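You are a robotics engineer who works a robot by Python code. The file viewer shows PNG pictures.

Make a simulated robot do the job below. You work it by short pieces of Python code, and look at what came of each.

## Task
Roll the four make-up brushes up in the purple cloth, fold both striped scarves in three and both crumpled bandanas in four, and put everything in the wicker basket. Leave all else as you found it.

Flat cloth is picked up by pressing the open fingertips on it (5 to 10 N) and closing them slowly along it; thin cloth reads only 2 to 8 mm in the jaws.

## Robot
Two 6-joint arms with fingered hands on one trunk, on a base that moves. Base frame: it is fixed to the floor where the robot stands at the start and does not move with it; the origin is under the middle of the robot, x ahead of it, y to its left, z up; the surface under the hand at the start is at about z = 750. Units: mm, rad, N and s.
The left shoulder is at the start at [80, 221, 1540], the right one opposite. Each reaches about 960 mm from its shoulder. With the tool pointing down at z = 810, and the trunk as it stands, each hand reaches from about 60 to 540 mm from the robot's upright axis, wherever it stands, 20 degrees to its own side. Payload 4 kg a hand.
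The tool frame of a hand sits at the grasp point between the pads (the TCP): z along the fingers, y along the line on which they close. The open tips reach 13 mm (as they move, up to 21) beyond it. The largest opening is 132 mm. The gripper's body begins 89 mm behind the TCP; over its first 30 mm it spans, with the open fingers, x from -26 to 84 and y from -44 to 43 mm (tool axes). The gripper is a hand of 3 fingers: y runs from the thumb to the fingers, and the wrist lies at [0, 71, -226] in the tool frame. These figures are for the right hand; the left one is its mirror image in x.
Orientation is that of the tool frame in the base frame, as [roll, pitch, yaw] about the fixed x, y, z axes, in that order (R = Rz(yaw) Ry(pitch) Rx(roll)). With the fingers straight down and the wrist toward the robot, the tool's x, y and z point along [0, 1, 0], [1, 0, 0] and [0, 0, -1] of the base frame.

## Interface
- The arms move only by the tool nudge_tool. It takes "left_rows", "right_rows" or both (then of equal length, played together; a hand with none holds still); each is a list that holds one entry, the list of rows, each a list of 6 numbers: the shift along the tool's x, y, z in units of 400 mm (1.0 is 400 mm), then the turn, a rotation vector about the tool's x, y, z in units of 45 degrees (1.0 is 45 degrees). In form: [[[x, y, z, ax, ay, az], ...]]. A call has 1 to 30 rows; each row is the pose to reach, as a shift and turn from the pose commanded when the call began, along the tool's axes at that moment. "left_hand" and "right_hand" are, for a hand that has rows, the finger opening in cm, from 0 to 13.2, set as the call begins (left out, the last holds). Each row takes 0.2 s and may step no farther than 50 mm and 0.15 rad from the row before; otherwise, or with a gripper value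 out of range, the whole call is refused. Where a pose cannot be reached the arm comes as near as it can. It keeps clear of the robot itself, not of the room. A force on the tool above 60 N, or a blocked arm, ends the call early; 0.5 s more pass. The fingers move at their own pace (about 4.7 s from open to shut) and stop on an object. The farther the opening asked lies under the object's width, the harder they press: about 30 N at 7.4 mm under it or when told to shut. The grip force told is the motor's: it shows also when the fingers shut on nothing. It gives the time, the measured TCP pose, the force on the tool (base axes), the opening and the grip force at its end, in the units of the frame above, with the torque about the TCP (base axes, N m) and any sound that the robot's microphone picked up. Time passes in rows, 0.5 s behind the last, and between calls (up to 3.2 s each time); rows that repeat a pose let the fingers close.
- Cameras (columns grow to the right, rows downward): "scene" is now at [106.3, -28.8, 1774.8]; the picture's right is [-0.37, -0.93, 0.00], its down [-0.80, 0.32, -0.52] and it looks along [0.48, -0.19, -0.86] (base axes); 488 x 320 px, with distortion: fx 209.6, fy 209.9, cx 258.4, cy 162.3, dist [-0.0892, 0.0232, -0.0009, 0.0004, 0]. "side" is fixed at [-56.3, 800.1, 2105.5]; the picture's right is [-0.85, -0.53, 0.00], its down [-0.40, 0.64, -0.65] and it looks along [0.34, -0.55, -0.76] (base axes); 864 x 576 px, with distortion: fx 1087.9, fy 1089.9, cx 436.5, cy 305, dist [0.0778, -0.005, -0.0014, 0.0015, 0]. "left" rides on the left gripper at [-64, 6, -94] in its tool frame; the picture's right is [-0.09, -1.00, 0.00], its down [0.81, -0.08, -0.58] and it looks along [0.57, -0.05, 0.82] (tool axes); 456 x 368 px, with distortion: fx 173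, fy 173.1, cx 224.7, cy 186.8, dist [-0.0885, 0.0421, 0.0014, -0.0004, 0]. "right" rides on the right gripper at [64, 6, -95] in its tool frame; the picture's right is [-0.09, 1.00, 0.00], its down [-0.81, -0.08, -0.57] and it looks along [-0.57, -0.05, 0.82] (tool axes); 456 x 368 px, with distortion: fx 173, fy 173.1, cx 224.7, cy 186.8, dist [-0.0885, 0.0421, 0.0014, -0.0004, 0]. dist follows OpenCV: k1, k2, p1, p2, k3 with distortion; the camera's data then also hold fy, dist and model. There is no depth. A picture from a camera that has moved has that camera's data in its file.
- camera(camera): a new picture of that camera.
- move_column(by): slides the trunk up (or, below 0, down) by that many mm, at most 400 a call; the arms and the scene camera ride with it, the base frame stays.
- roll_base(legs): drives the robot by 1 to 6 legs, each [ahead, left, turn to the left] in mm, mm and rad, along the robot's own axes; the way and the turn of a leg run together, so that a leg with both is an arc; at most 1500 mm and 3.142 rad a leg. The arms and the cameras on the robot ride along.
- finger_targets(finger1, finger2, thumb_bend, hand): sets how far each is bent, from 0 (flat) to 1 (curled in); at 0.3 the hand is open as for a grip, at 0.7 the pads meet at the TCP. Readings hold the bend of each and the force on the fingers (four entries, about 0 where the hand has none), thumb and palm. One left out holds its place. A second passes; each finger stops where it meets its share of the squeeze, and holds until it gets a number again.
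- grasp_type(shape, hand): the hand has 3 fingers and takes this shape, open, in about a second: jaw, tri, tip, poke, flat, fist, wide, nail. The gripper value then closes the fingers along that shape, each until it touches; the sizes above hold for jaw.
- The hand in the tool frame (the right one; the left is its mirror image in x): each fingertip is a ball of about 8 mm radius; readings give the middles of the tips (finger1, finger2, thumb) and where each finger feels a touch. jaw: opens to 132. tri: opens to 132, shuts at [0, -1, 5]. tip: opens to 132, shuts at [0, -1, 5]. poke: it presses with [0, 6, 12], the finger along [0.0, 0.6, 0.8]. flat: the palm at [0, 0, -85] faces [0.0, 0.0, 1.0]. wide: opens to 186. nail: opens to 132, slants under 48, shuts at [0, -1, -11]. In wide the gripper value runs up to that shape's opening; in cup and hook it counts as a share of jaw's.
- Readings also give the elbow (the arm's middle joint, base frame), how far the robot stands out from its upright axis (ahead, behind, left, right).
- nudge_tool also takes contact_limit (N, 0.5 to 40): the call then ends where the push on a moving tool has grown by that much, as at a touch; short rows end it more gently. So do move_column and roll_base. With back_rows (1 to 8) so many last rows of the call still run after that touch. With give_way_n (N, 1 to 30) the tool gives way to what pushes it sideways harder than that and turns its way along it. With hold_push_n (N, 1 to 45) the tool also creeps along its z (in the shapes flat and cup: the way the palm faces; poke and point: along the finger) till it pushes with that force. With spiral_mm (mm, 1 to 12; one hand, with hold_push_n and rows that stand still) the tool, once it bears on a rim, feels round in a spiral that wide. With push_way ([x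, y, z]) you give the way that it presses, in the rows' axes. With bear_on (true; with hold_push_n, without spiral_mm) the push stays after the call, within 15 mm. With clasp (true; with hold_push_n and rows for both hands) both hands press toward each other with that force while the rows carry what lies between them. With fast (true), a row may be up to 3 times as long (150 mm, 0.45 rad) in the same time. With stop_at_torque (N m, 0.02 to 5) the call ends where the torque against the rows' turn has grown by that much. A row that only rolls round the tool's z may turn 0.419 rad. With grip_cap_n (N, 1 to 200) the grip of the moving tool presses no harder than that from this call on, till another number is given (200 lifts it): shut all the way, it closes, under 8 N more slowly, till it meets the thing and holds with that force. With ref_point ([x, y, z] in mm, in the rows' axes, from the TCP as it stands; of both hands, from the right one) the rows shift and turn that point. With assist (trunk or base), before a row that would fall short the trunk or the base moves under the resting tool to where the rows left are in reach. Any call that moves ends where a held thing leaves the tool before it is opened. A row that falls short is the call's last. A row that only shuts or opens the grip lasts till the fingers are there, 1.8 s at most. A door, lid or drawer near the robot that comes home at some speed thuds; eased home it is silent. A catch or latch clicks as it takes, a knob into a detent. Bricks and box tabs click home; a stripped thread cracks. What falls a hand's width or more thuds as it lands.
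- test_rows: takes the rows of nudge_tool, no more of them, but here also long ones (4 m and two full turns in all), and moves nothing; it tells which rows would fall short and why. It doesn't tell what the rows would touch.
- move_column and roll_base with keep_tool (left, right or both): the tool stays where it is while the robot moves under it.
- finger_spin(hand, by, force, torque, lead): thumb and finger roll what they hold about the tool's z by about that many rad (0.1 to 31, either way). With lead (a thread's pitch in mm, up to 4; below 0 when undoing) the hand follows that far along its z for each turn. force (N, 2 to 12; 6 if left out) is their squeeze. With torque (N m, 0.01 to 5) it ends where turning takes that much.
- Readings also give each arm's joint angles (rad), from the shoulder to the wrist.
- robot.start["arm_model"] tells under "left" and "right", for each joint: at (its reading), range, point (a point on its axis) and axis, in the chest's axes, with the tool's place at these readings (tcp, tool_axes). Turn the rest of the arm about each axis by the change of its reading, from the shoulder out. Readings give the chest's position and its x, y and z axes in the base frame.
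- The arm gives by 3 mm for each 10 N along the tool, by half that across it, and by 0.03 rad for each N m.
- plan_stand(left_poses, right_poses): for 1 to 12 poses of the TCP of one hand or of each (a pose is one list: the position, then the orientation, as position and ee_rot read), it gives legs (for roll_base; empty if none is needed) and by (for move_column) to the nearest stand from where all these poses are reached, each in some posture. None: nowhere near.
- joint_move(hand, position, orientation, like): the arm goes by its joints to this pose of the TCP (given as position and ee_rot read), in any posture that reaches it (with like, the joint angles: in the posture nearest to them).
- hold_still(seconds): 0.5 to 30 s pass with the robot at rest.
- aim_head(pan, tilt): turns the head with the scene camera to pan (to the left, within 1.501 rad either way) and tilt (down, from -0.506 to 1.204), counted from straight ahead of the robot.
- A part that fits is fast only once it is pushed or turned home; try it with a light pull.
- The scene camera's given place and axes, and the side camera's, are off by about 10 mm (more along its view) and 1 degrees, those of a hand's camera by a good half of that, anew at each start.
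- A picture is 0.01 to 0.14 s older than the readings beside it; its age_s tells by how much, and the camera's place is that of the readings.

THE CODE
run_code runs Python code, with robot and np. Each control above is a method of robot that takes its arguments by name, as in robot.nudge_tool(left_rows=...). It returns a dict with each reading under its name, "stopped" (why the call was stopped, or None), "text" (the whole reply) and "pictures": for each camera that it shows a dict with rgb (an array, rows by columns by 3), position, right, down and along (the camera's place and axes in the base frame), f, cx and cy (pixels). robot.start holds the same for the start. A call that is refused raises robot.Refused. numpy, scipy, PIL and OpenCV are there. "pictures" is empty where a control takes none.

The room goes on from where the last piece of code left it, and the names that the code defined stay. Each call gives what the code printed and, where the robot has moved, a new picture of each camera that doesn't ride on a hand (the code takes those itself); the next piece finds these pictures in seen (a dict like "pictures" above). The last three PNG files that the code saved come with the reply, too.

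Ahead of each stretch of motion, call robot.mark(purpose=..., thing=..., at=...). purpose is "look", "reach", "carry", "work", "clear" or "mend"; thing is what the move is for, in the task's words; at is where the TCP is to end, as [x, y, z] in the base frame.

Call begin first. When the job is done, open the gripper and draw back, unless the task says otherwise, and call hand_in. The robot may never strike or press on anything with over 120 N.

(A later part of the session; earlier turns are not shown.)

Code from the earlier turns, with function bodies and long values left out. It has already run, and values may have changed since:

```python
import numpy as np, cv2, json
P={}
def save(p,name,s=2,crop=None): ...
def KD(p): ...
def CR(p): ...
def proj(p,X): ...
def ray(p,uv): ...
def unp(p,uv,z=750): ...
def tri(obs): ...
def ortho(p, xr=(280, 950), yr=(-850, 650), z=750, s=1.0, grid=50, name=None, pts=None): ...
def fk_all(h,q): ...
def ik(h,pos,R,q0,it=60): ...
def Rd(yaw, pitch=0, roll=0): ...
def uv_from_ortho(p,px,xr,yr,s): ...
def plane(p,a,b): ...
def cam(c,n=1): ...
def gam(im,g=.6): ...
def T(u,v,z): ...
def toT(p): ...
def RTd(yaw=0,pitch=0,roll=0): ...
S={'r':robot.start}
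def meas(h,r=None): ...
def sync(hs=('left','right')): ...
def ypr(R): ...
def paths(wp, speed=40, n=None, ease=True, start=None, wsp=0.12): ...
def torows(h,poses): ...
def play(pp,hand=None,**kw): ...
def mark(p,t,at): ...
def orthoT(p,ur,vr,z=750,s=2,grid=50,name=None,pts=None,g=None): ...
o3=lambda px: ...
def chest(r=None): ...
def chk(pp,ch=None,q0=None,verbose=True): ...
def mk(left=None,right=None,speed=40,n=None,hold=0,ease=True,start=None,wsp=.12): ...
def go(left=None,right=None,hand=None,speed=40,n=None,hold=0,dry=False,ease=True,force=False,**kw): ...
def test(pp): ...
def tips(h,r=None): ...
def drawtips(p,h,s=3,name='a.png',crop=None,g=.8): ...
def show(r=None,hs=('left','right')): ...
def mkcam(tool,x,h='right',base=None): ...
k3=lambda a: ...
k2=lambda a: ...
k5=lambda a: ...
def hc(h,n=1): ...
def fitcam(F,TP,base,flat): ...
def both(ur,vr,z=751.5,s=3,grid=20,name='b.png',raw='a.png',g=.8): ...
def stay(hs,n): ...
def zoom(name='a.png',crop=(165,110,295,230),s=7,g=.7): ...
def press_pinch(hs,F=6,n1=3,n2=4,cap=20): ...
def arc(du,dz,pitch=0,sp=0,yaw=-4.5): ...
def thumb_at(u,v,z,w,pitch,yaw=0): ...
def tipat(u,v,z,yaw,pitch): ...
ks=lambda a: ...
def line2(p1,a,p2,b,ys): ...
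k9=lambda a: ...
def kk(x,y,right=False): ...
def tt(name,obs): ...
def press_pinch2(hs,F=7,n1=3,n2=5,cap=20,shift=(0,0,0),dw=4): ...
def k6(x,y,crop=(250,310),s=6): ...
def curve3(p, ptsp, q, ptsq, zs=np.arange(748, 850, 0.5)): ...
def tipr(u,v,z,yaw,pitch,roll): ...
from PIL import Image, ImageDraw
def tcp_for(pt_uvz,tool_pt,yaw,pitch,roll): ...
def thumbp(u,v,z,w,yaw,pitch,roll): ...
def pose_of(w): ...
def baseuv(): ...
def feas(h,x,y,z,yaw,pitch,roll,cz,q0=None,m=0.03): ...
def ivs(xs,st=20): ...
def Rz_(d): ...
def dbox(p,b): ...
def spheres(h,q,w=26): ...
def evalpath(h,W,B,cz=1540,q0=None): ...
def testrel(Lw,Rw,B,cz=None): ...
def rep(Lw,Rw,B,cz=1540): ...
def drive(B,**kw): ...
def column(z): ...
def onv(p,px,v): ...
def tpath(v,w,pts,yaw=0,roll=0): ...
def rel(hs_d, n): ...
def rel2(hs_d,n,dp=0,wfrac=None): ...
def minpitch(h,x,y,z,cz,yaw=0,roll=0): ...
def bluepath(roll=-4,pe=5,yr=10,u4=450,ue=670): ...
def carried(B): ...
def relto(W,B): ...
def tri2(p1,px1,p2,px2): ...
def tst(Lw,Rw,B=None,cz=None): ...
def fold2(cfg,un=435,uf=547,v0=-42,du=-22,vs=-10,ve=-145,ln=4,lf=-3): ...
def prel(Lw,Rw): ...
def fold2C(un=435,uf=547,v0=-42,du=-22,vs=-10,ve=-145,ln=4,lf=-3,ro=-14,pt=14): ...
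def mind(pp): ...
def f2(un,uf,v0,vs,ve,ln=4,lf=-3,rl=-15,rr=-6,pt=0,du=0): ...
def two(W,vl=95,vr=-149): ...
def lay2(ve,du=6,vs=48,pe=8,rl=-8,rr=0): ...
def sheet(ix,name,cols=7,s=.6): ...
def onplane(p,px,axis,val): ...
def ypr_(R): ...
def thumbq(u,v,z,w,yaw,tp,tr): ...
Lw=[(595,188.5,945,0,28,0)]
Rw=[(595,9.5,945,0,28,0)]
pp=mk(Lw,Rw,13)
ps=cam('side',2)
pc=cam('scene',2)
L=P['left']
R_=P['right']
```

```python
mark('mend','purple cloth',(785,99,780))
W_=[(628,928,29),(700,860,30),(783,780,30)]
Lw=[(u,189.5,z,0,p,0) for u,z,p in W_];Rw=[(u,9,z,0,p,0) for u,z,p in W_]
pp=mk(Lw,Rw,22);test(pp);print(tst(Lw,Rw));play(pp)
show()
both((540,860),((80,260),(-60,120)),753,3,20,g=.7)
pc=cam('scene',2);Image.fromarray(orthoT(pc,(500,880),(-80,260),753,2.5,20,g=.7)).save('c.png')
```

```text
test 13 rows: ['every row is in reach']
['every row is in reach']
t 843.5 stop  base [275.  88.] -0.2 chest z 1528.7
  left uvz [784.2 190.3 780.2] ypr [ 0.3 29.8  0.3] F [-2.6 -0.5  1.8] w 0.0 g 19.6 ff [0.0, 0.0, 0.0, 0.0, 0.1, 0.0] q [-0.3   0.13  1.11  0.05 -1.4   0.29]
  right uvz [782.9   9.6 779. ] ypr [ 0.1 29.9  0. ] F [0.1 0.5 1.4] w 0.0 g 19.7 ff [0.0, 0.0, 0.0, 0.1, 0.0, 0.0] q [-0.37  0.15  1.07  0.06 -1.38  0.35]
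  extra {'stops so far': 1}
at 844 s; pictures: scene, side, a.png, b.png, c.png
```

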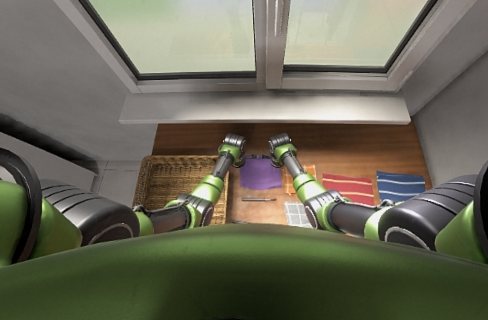

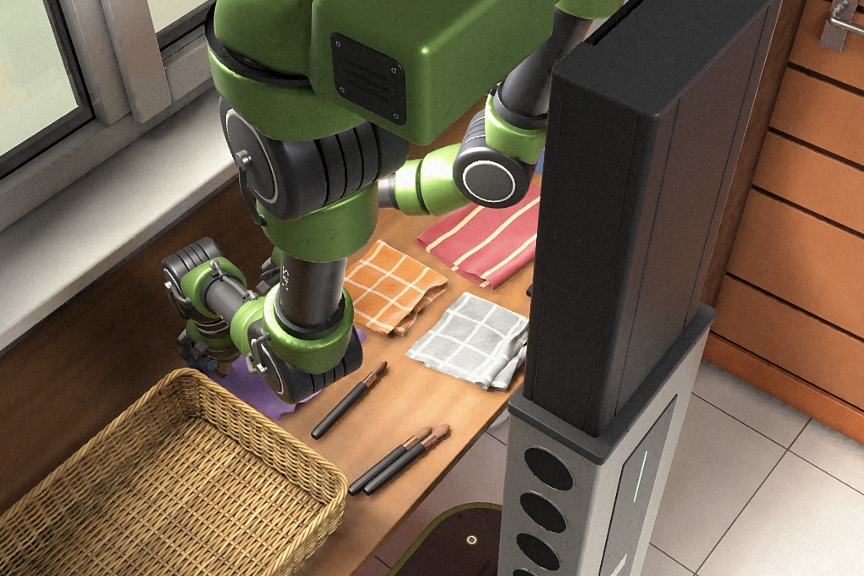

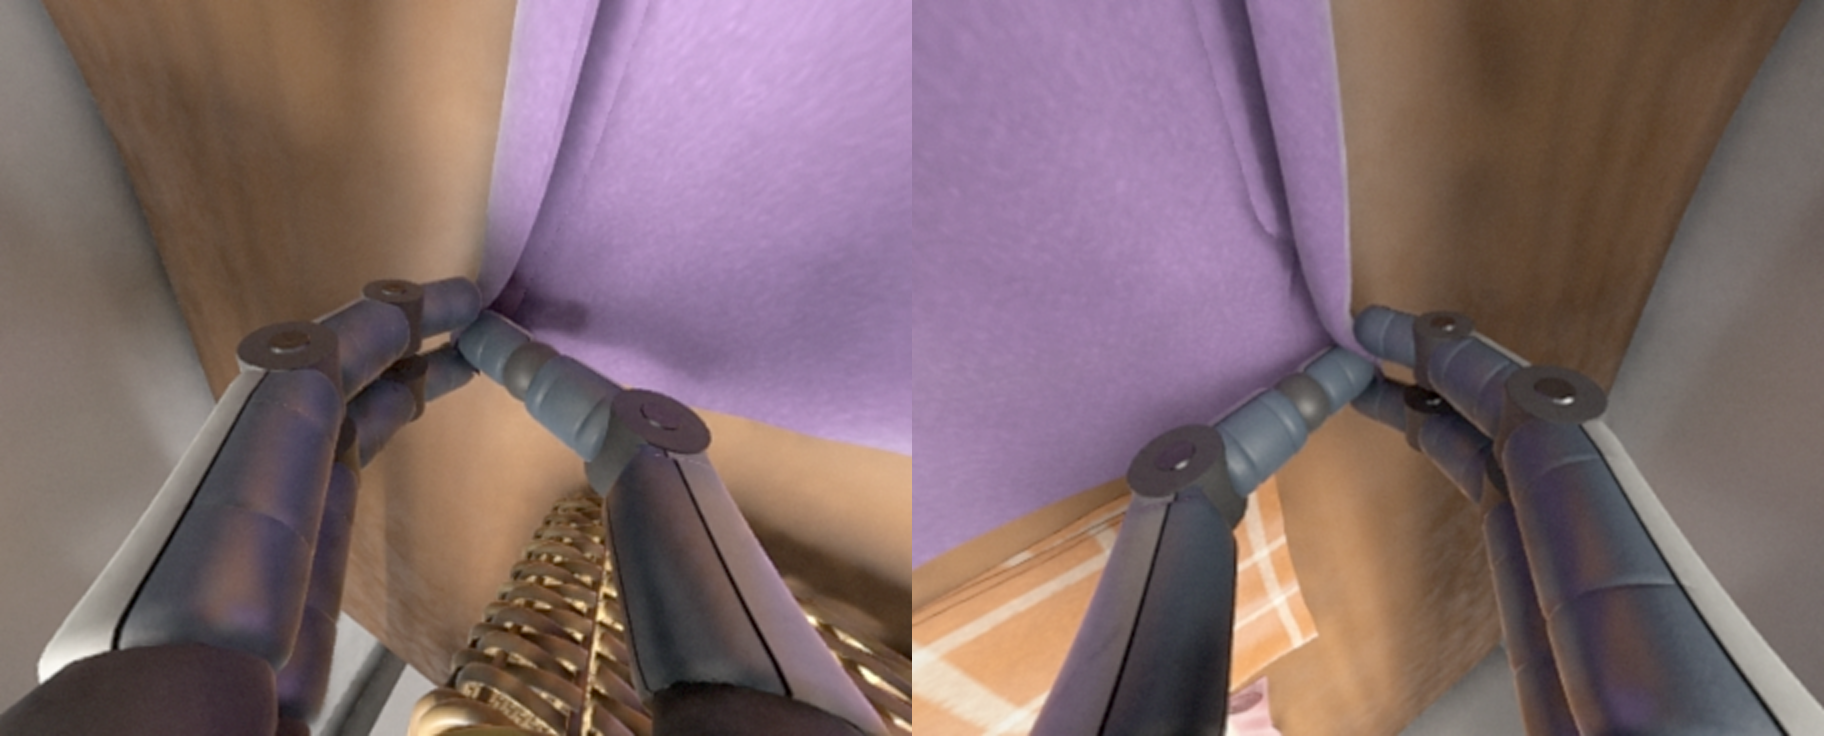

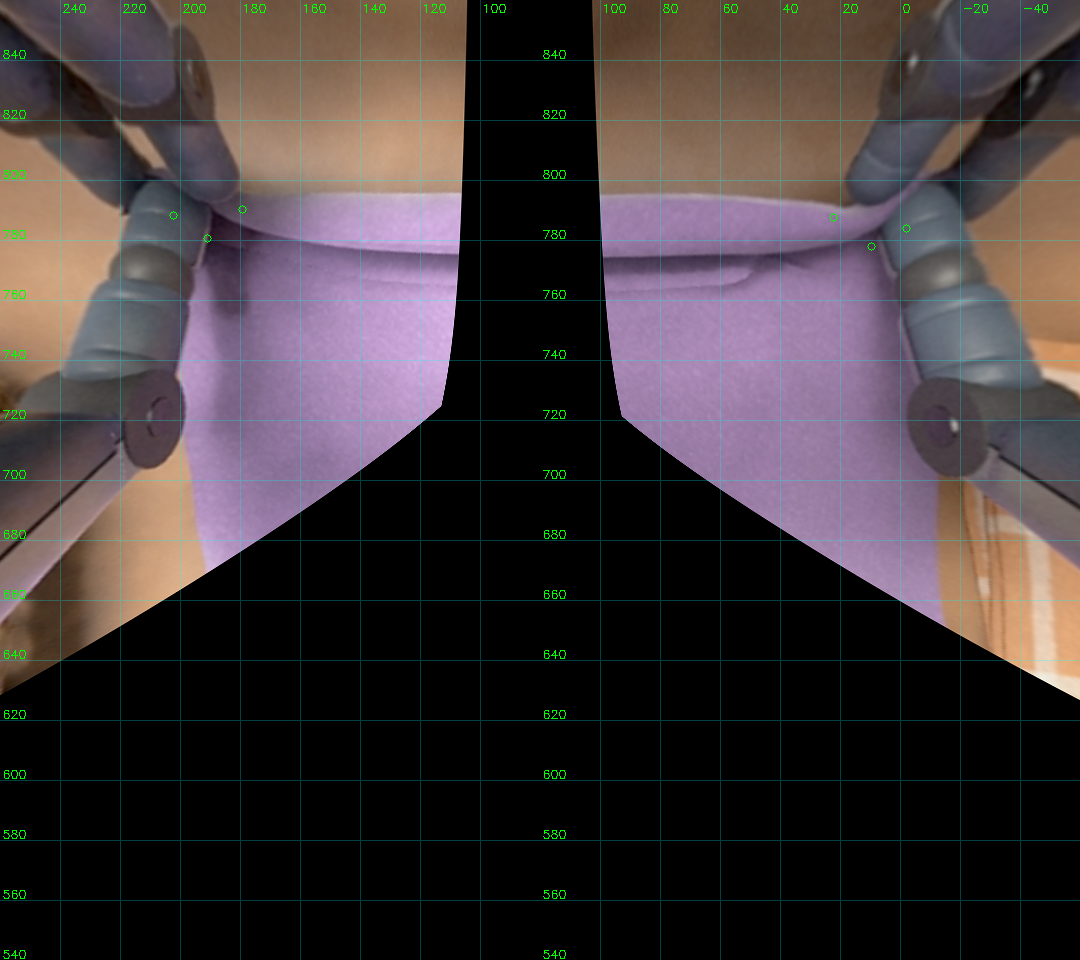

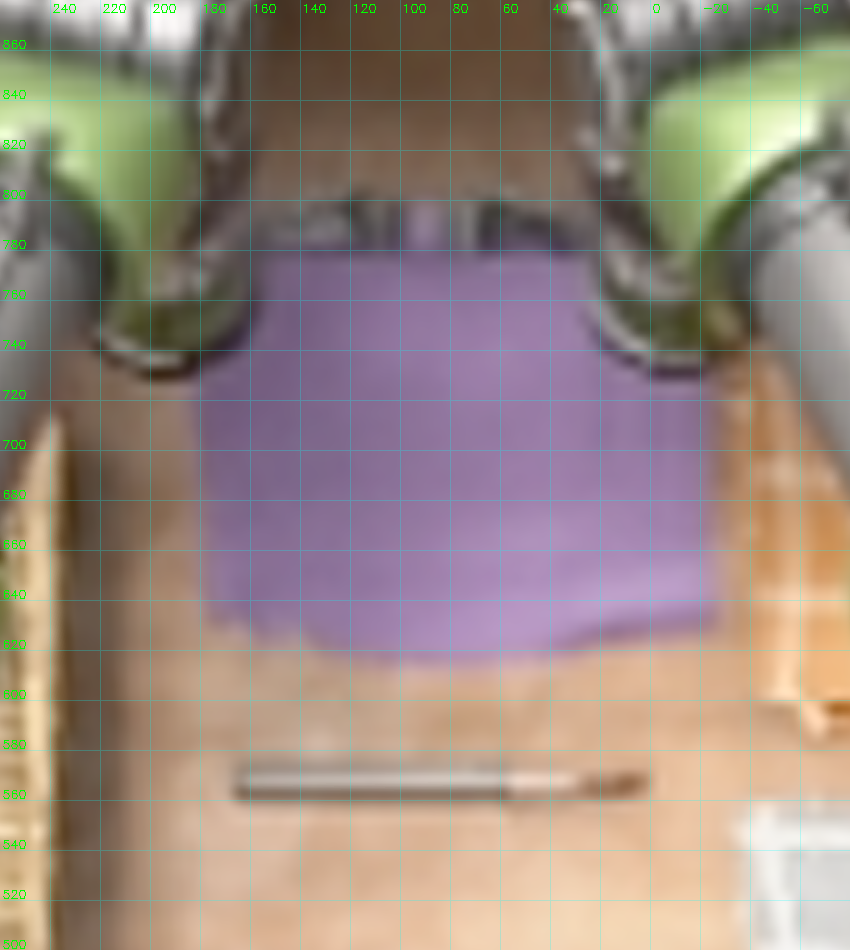

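```python
mark('clear','purple cloth',(852,99,790))
W_=[(800,779.5,32),(830,780.5,35),(852,782,37),(850,810,37)]
Lw=[(u,189.5,z,0,p,0) for u,z,p in W_];Rw=[(u,9,z,0,p,0) for u,z,p in W_]
pp=mk(Lw,Rw,10);test(pp);print(tst(Lw,Rw))
```

```text
test 12 rows: ['every row is in reach']
['every row is in reach']
at 844 s; pictures: scene, side
```

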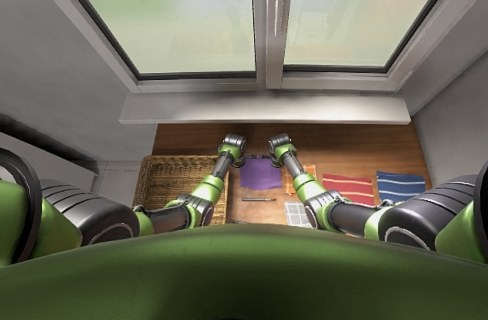

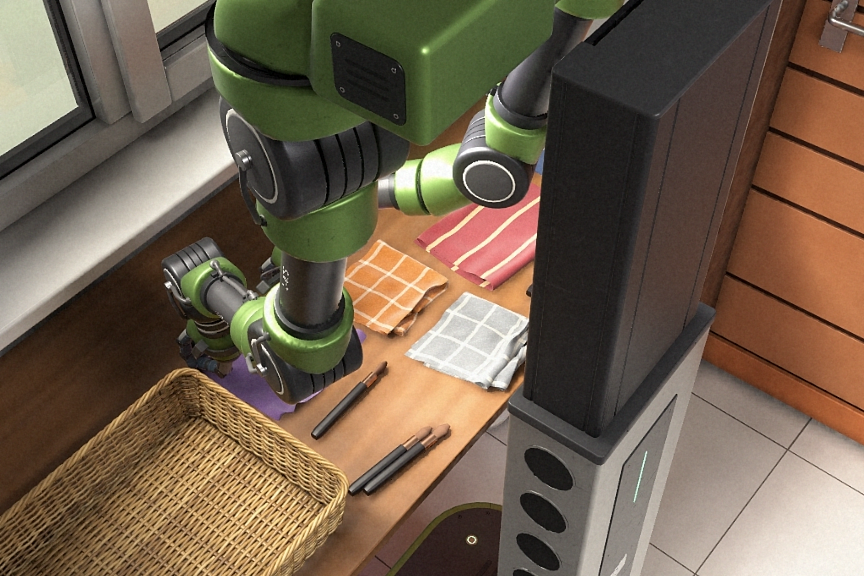

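```python
W_=[(784,780,30),(786,779.5,30.3),(789,779,30.7),(794,779,31.2),(802,779.3,32),(812,779.7,33),(823,780.2,34.2),(834,780.8,35.4),(844,781.4,36.4),(851,782,37)]
pp={'left':[pose_of((u,189.5,z,0,p,0)) for u,z,p in W_],'right':[pose_of((u,9,z+.8,0,p,0)) for u,z,p in W_]}
play(pp,hand={'left':36,'right':36})
show();print(np.round(toT(tips('left')),1),np.round(toT(tips('right')),1))
both((680,900),((80,260),(-60,120)),753,3,20,g=.6)
pc=cam('scene',2);Image.fromarray(orthoT(pc,(500,880),(-80,260),753,2.5,20,g=.7)).save('c.png')
```

```text
t 847.5 stop  base [275.  88.] -0.2 chest z 1528.7
  left uvz [852.6 190.4 782.3] ypr [ 0.3 36.9  0.2] F [-1.8  0.   2.5] w 37.4 g 0.0 ff [0.1, 0.0, 0.0, 0.0, 0.0, 0.0] q [-0.27  0.26  0.9   0.01 -1.22  0.27]
  right uvz [851.   10.  782.5] ypr [ 0.1 36.8 -0. ] F [0.4 0.5 1.8] w 37.2 g 0.0 ff [0.1, 0.1, 0.0, 0.1, 0.1, 0.1] q [-0.34  0.29  0.87  0.02 -1.21  0.33]
  extra {'stops so far': 1}
[[876.3 178.2 794.2]
 [876.2 202.5 794.4]
 [833.7 190.2 762.8]] [[874.6  21.5 794. ]
 [875.1  -2.4 794.1]
 [832.    9.7 763.4]]
at 847 s; pictures: scene, side, a.png, b.png, c.png
```

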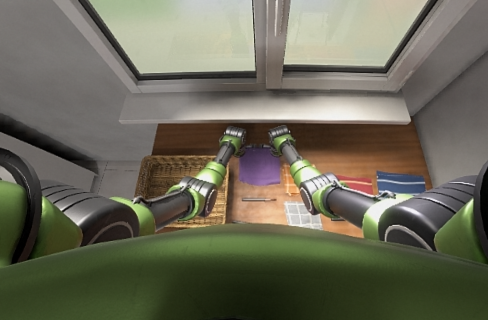

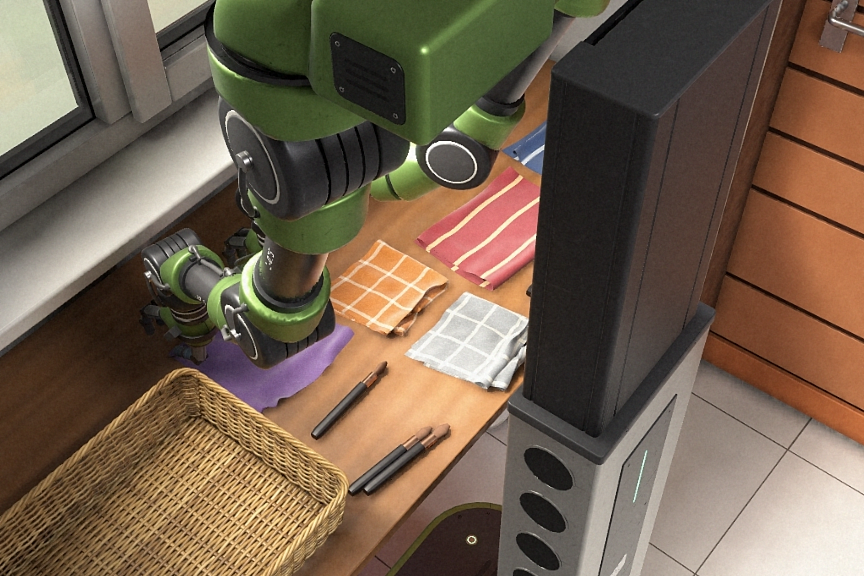

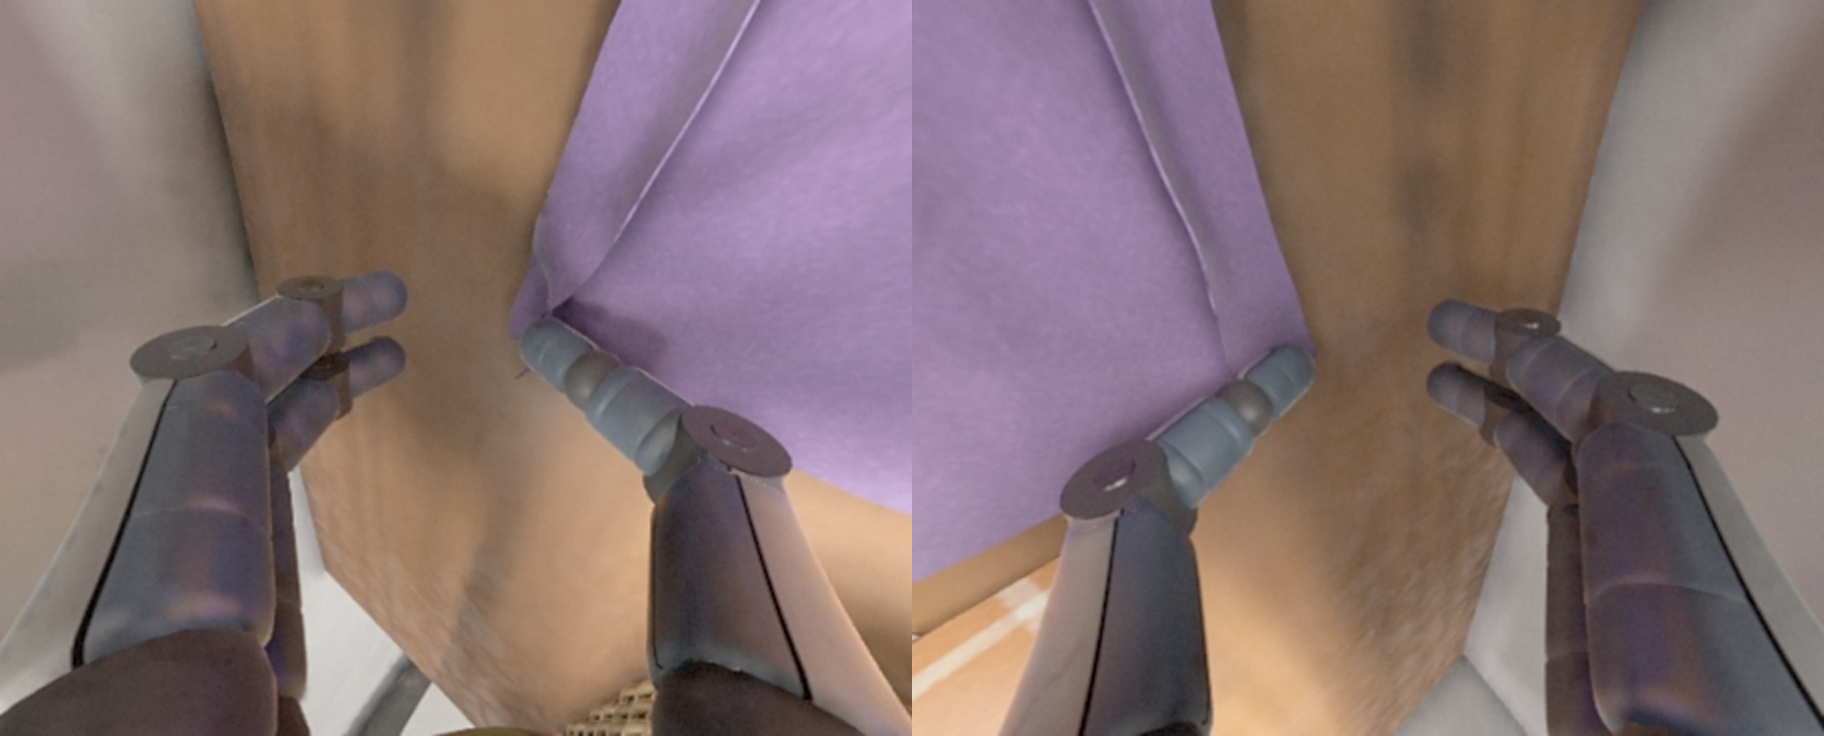

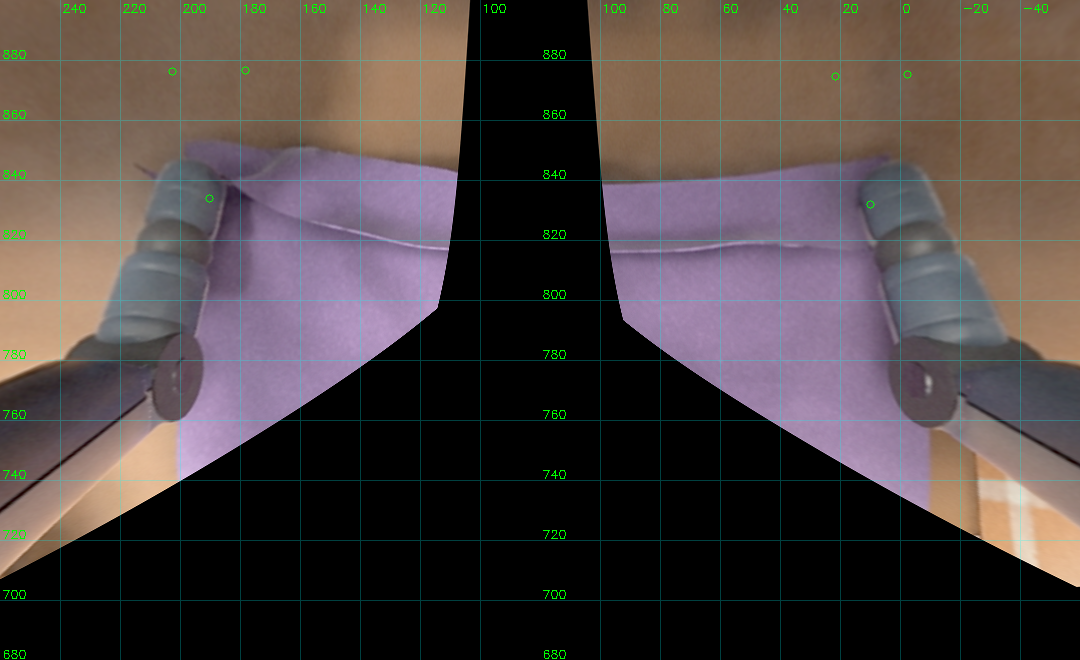

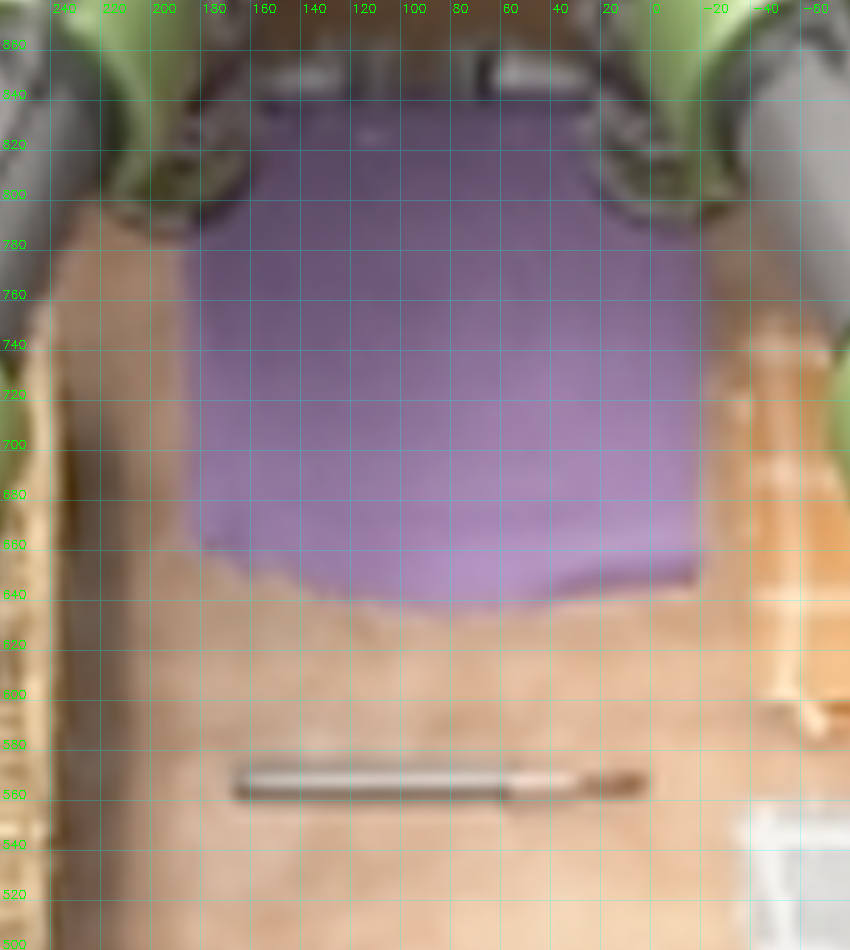

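```python
mark('reach','make-up brushes',(560,108,795))
Lw=[(846,188,810,0,36,0),(740,150,830,0,22,0),(600,112,815,0,4,0),(561,108,795,0,0,0)]
Rw=[(846,8,810,0,36,0),(775,-45,830,0,27,0),(700,-88,832,0,21,0),(680,-95,832,0,20,0)]
pp=mk(Lw,Rw,42);test(pp);print(mind(pp));print(tst(Lw,Rw))
play(pp,hand={'left':30})
show()
l=hc('left');save(gam(l['rgb'],.7),'a.png',2)
ps=cam('side',2)
Image.fromarray(np.hstack([orthoT(l,(520,760),(20,240),759,3.5,20,g=.7,pts=toT(tips('left'))),orthoT(ps,(520,880),(-40,240),753,2.333,20,g=.7)[:840]])).save('b.png')
```

```text
test 10 rows: ['every row is in reach']
[12 13 20 29 36 43 51 61 72 78]
['every row is in reach']
t 850.0 stop  base [275.  88.] -0.2 chest z 1528.7
  left uvz [562.7 108.1 794.6] ypr [ 0.2 -0.  -0.1] F [-0.2 -0.1  0.2] w 29.2 g 0.1 ff [0.0, 0.0, 0.0, 0.0, 0.1, 0.1] q [-0.62 -0.04  1.33  0.4  -1.86  0.62]
  right uvz [680.4 -95.  832.3] ypr [ 0.5 20.   0.2] F [-0.3  0.2  1.1] w 37.2 g 0.1 ff [0.1, 0.1, 0.0, 0.1, 0.1, 0.0] q [-0.13 -0.15  1.59  0.04 -1.78  0.12]
  extra {'stops so far': 1}
Traceback (most recent call last):
  File "code339", line 9, in <module>
    Image.fromarray(np.hstack([orthoT(l,(520,760),(20,240),759,3.5,20,g=.7,pts=toT(tips('left'))),orthoT(ps,(520,880),(-40,240),753,2.333,20,g=.7)[:840]])).save('b.png')
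                    ~~~~~~~~~^^^^^^^^^^^^^^^^^^^^^^^^^^^^^^^^^^^^^^^^^^^^^^^^^^^^^^^^^^^^^^^^^^^^^^^^^^^^^^^^^^^^^^^^^^^^^^^^^^^^^^^^^^^^^^^^^^^^^^^^^^^^^
ValueError: all the input array dimensions except for the concatenation axis must match exactly, but along dimension 0, the array at index 0 has size 840 and the array at index 1 has size 839
at 850 s; pictures: scene, side, a.png
```

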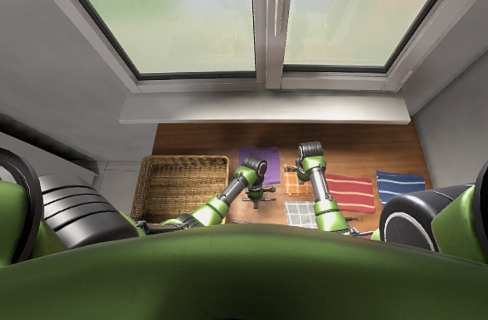

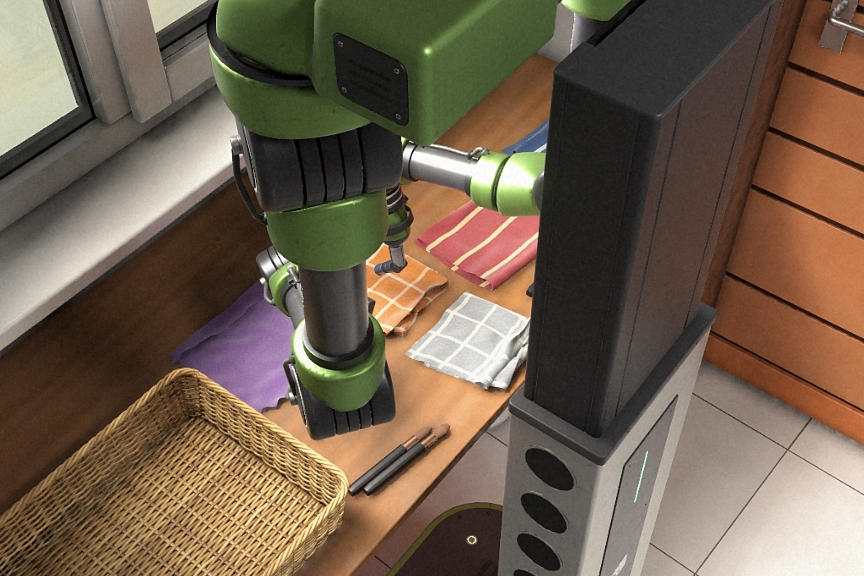

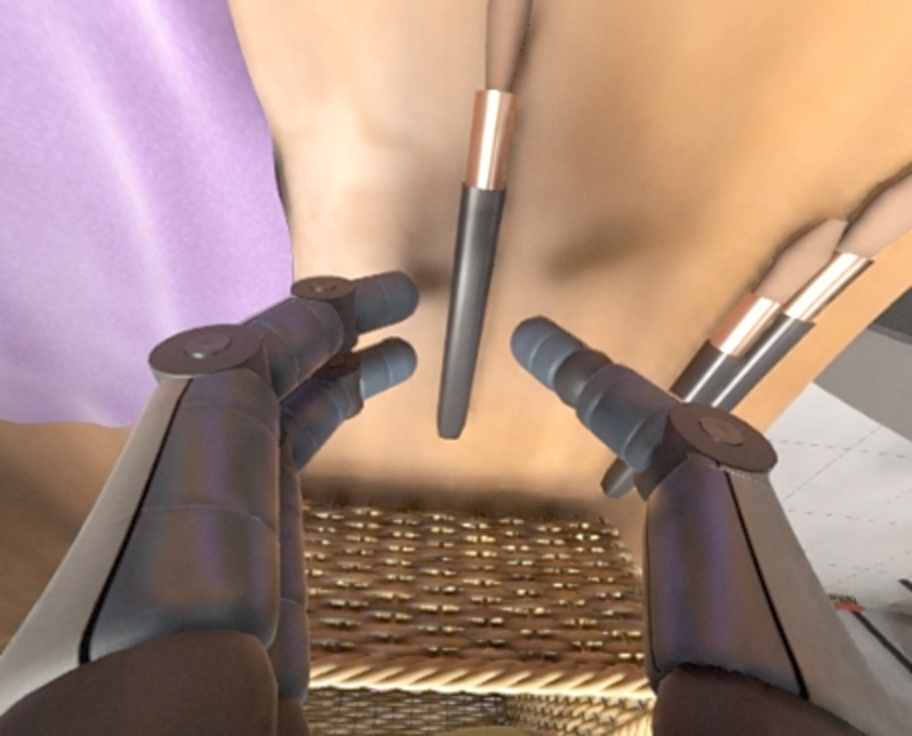

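```python
def hs_(*ims):
    H=max(i.shape[0] for i in ims);return Image.fromarray(np.hstack([np.pad(i,((0,H-i.shape[0]),(0,0),(0,0))) for i in ims]))
hs_(orthoT(l,(520,760),(20,240),758,3.5,20,g=.7,pts=toT(tips('left'))),orthoT(ps,(520,880),(-40,240),753,2.333,20,g=.6)).save('b.png')
print(np.round(toT(tips('left')),1))
```

```text
[[585.7  96.  788.7]
 [585.2 119.4 790.2]
 [538.8 108.  790.3]]
at 850 s; pictures: b.png
```

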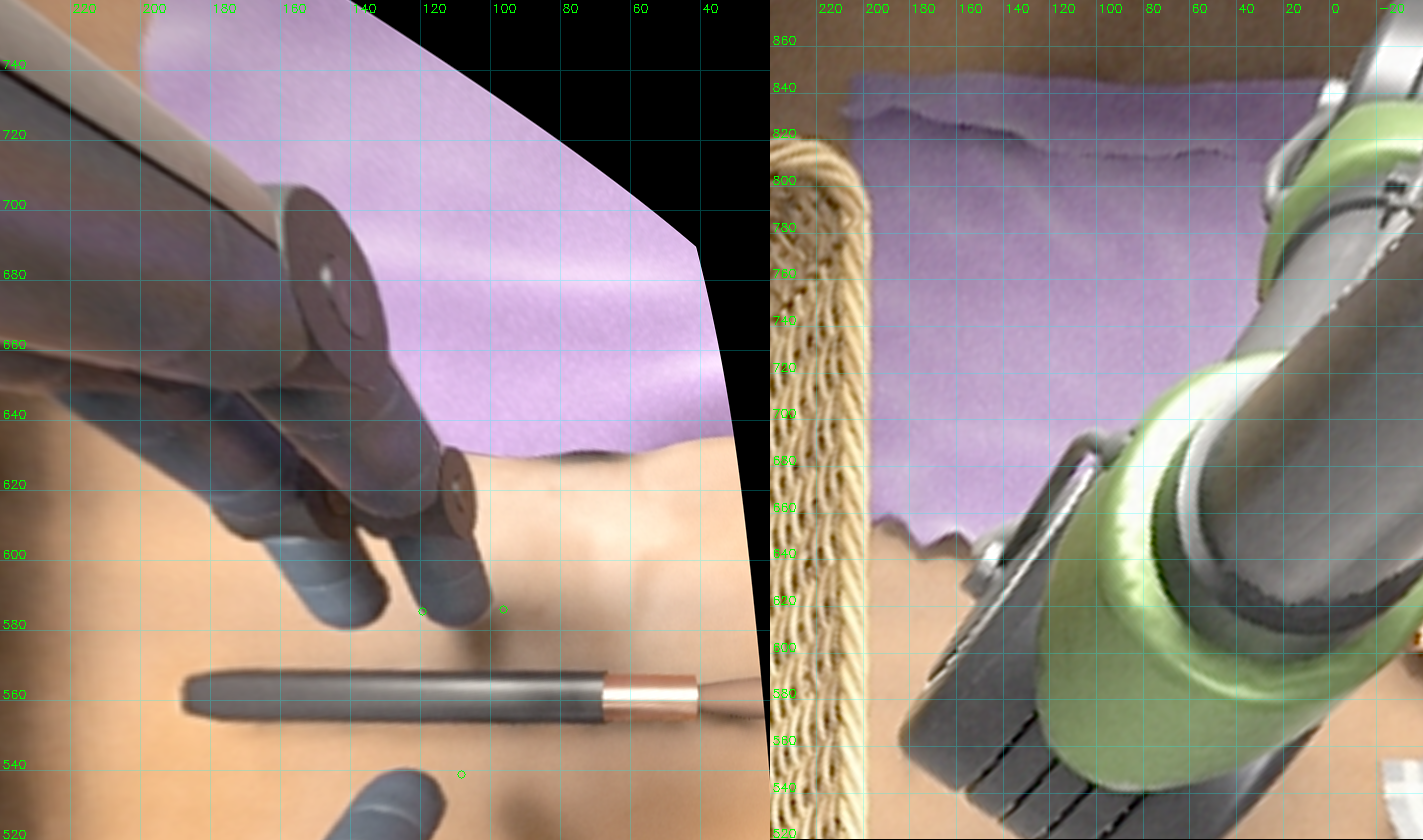

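```python
play(mk([(561,108,766,0,0,0)],None,14))
play(stay(['left'],4),hand={'left':0},grip_cap_n=15)
show(hs=['left'])
mark('carry','make-up brushes',(722,98,769))
Lw=[(575,107,790,0,1,0),(700,99,792,0,7,0),(722,98,776,0,8,0)]
pp=mk(Lw,None,28);test(pp)
if 5<S['r']['left_gripper_opening' if 'left_gripper_opening' in S['r'] else [k for k in S['r'] if k.startswith('left') and 'open' in k][0]]<16 or True: pass
print([k for k in S['r'] if k.startswith('left')])
```

```text
t 853.0 stop  base [275.  88.] -0.2 chest z 1528.7
  left uvz [563.  107.6 765.9] ypr [ 0.2 -0.  -0. ] F [-0.8  0.2  0.4] w 12.6 g 15.5 ff [6.7, 7.0, 0.1, 0.1, 13.4, 0.0] q [-0.62 -0.    1.19  0.39 -1.77  0.59]
  extra {'left_mean force': [-0.68, -0.12, 0.44], 'left_touch': [[-11.8, 9.6, 3.9], [11.3, 8.9, 3.9], [-0.4, -7.5, 5.1]], 'right_mean force': [-0.19, 0.27, 1.19], 'stops so far': 1}
test 8 rows: ['every row is in reach']
Traceback (most recent call last):
  File "code341", line 7, in <module>
    if 5<S['r']['left_gripper_opening' if 'left_gripper_opening' in S['r'] else [k for k in S['r'] if k.startswith('left') and 'open' in k][0]]<16 or True: pass
                                                                                ~~~~~~~~~~~~~~~~~~~~~~~~~~~~~~~~~~~~~~~~~~~~~~~~~~~~~~~~~~~^^^
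IndexError: list index out of range
at 853 s; pictures: scene, side
```

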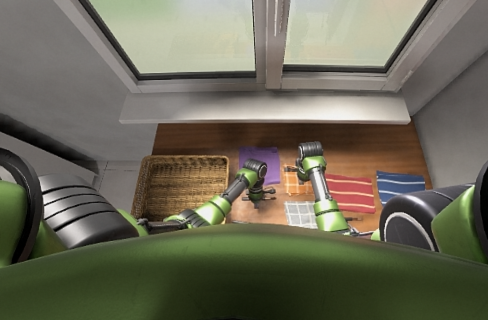

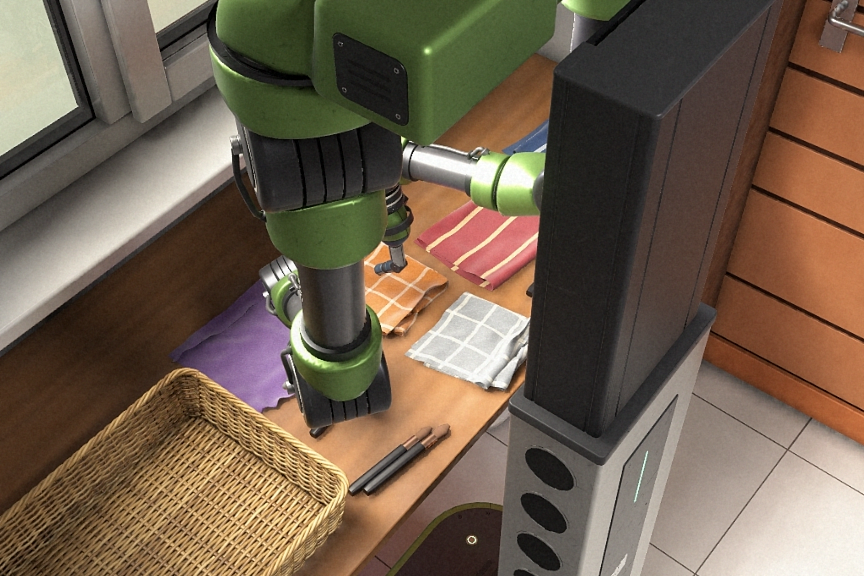

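```python
mark('carry','make-up brushes',(742,97,768))
Lw=[(575,107,790,0,1,0),(715,98,792,0,12,0),(742,97,776,0,13,0),(742,97,768.5,0,13,0)]
pp=mk(Lw,None,28);test(pp)
Rw=[(680,-95,832,0,20,0)]*4;print(tst(Lw,Rw))
```

```text
test 9 rows: ['every row is in reach']
['every row is in reach']
at 853 s; pictures: scene, side
```

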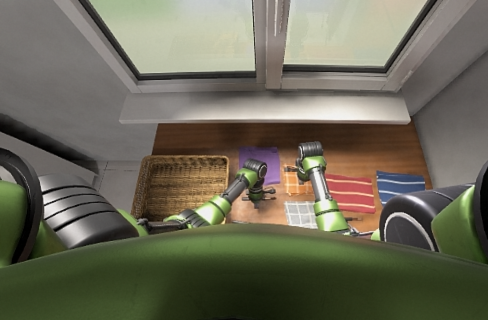

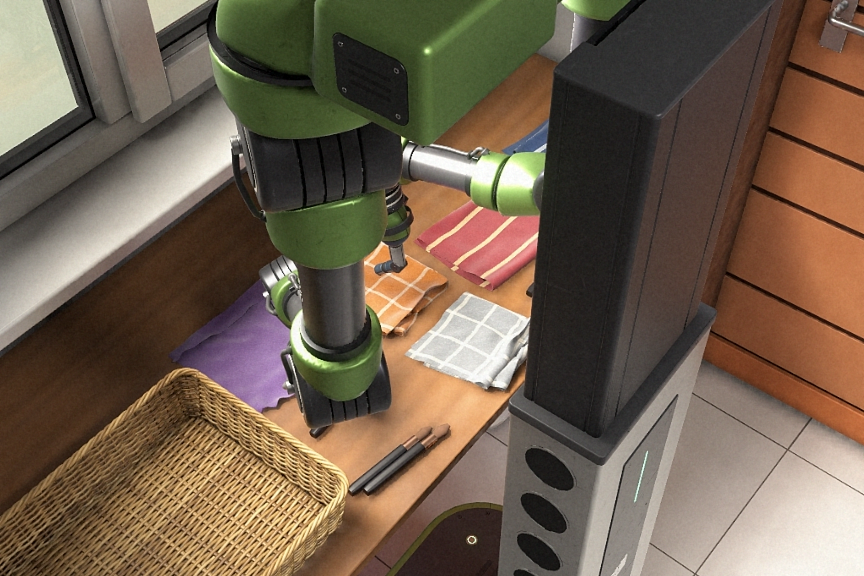

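```python
r_=robot.test_rows(left_rows=torows('left',pp['left']))
if 'every row is in reach' in r_['text']:
    play(pp)
    show(hs=['left'])
    l=hc('left');save(gam(l['rgb'],.7),'a.png',2)
    Image.fromarray(orthoT(l,(600,880),(20,240),757,3.5,20,g=.6,pts=toT(tips('left')))).save('b.png')
```

```text
t 855.3 stop  base [275.  88.] -0.2 chest z 1528.7
  left uvz [743.5  97.7 768.3] ypr [ 0.3 12.8  0.2] F [-1.7 -0.4  0.9] w 12.6 g 15.3 ff [6.7, 7.0, 0.0, 0.0, 13.7, 0.1] q [-0.48  0.36  0.75  0.21 -1.54  0.42]
  extra {'left_touch': [[-12.5, 9.1, 4.9], [11.0, 7.9, 5.2], [-0.4, -6.7, 4.0]], 'stops so far': 1}
at 855 s; pictures: scene, side, a.png, b.png
```

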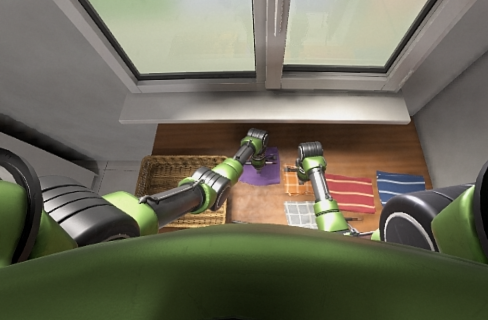

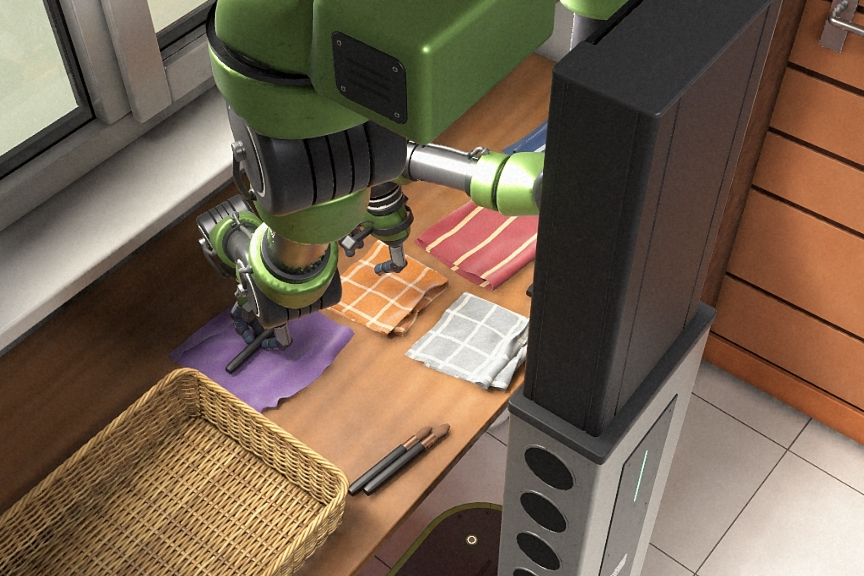

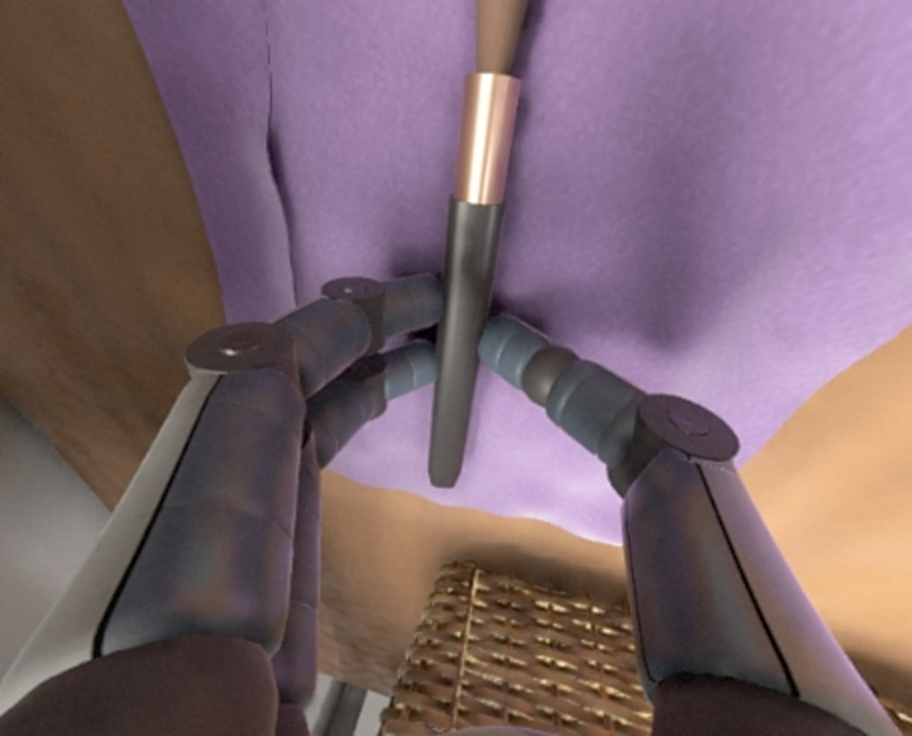

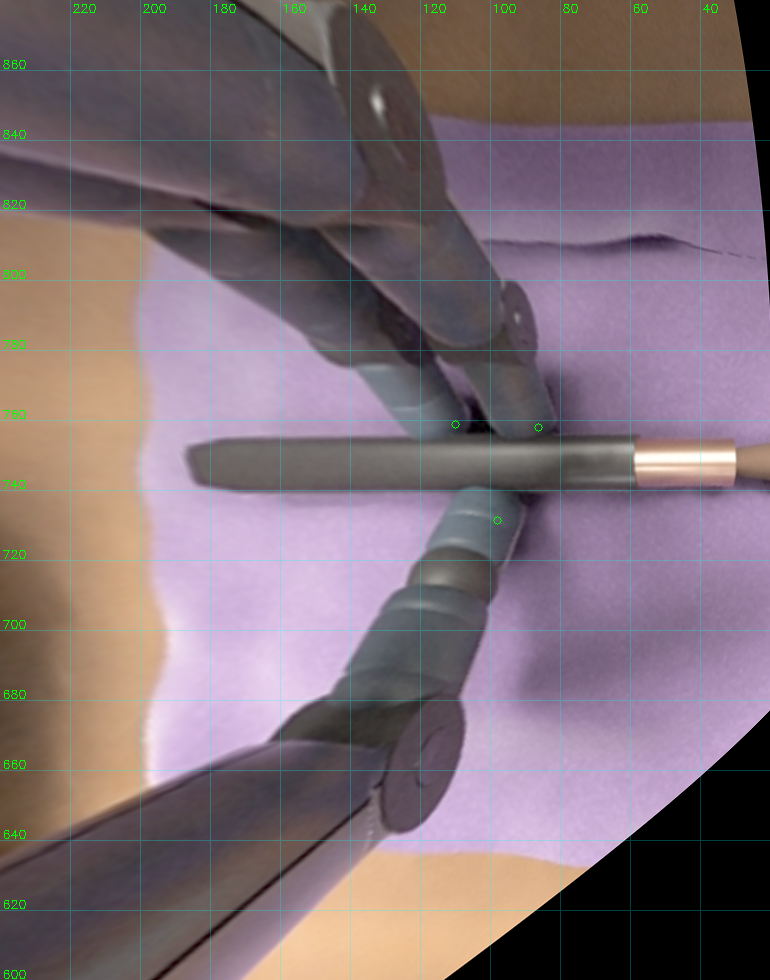

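```python
mark('clear','make-up brushes',(740,98,800))
play(mk([(742,97,772,0,13,0)],None,1.2),hand={'left':32})
mark('reach','purple cloth',(700,96,800))
wl=wr=60
Lw=[(740,100,800,0,14,0),thumbp(672,186,790,wl,0,20,2)]
Rw=[(682,-90,828,0,20,0),thumbp(658,4,790,wr,0,20,3)]
pp=mk(Lw,Rw,25);test(pp);print(mind(pp));print(tst(Lw,Rw))
```

```text
test 7 rows: ['every row is in reach']
[66 55 47 38 28 21 18]
['every row is in reach']
at 858 s; pictures: scene, side
```

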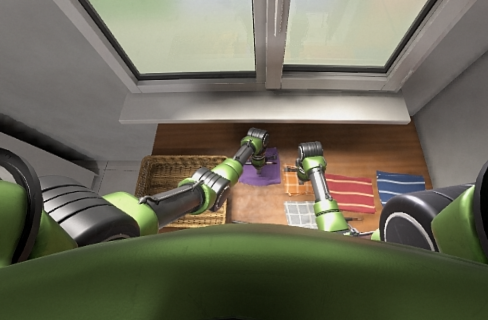

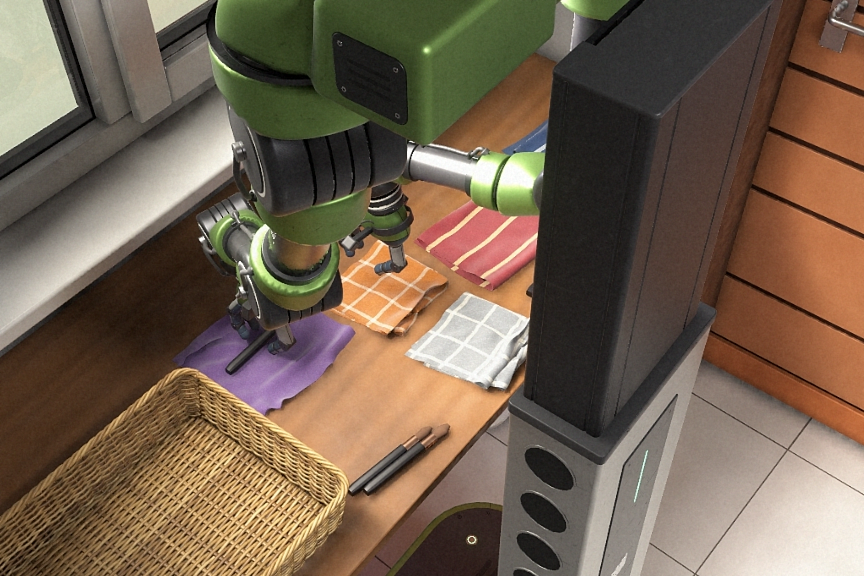

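```python
play(pp,hand={'left':wl,'right':wr})
show()
both((600,860),((100,240),(-50,90)),753,4,20,g=.6)
```

```text
t 859.6 stop  base [275.  88.] -0.2 chest z 1528.7
  left uvz [708.5 186.1 807.2] ypr [ 0.2 19.9  2. ] F [-1.4 -0.9  0.9] w 59.4 g 0.1 ff [0.1, 0.0, 0.0, 0.0, 0.1, 0.0] q [-0.36  0.    1.35  0.09 -1.69  0.36]
  right uvz [692.4   3.8 807.3] ypr [ 0.2 19.9  3. ] F [-0.1 -0.   0.9] w 59.6 g 0.0 ff [0.0, 0.0, 0.0, 0.1, 0.0, 0.0] q [-0.37 -0.04  1.4   0.17 -1.67  0.35]
  extra {'stops so far': 1}
at 860 s; pictures: scene, side, a.png, b.png
```

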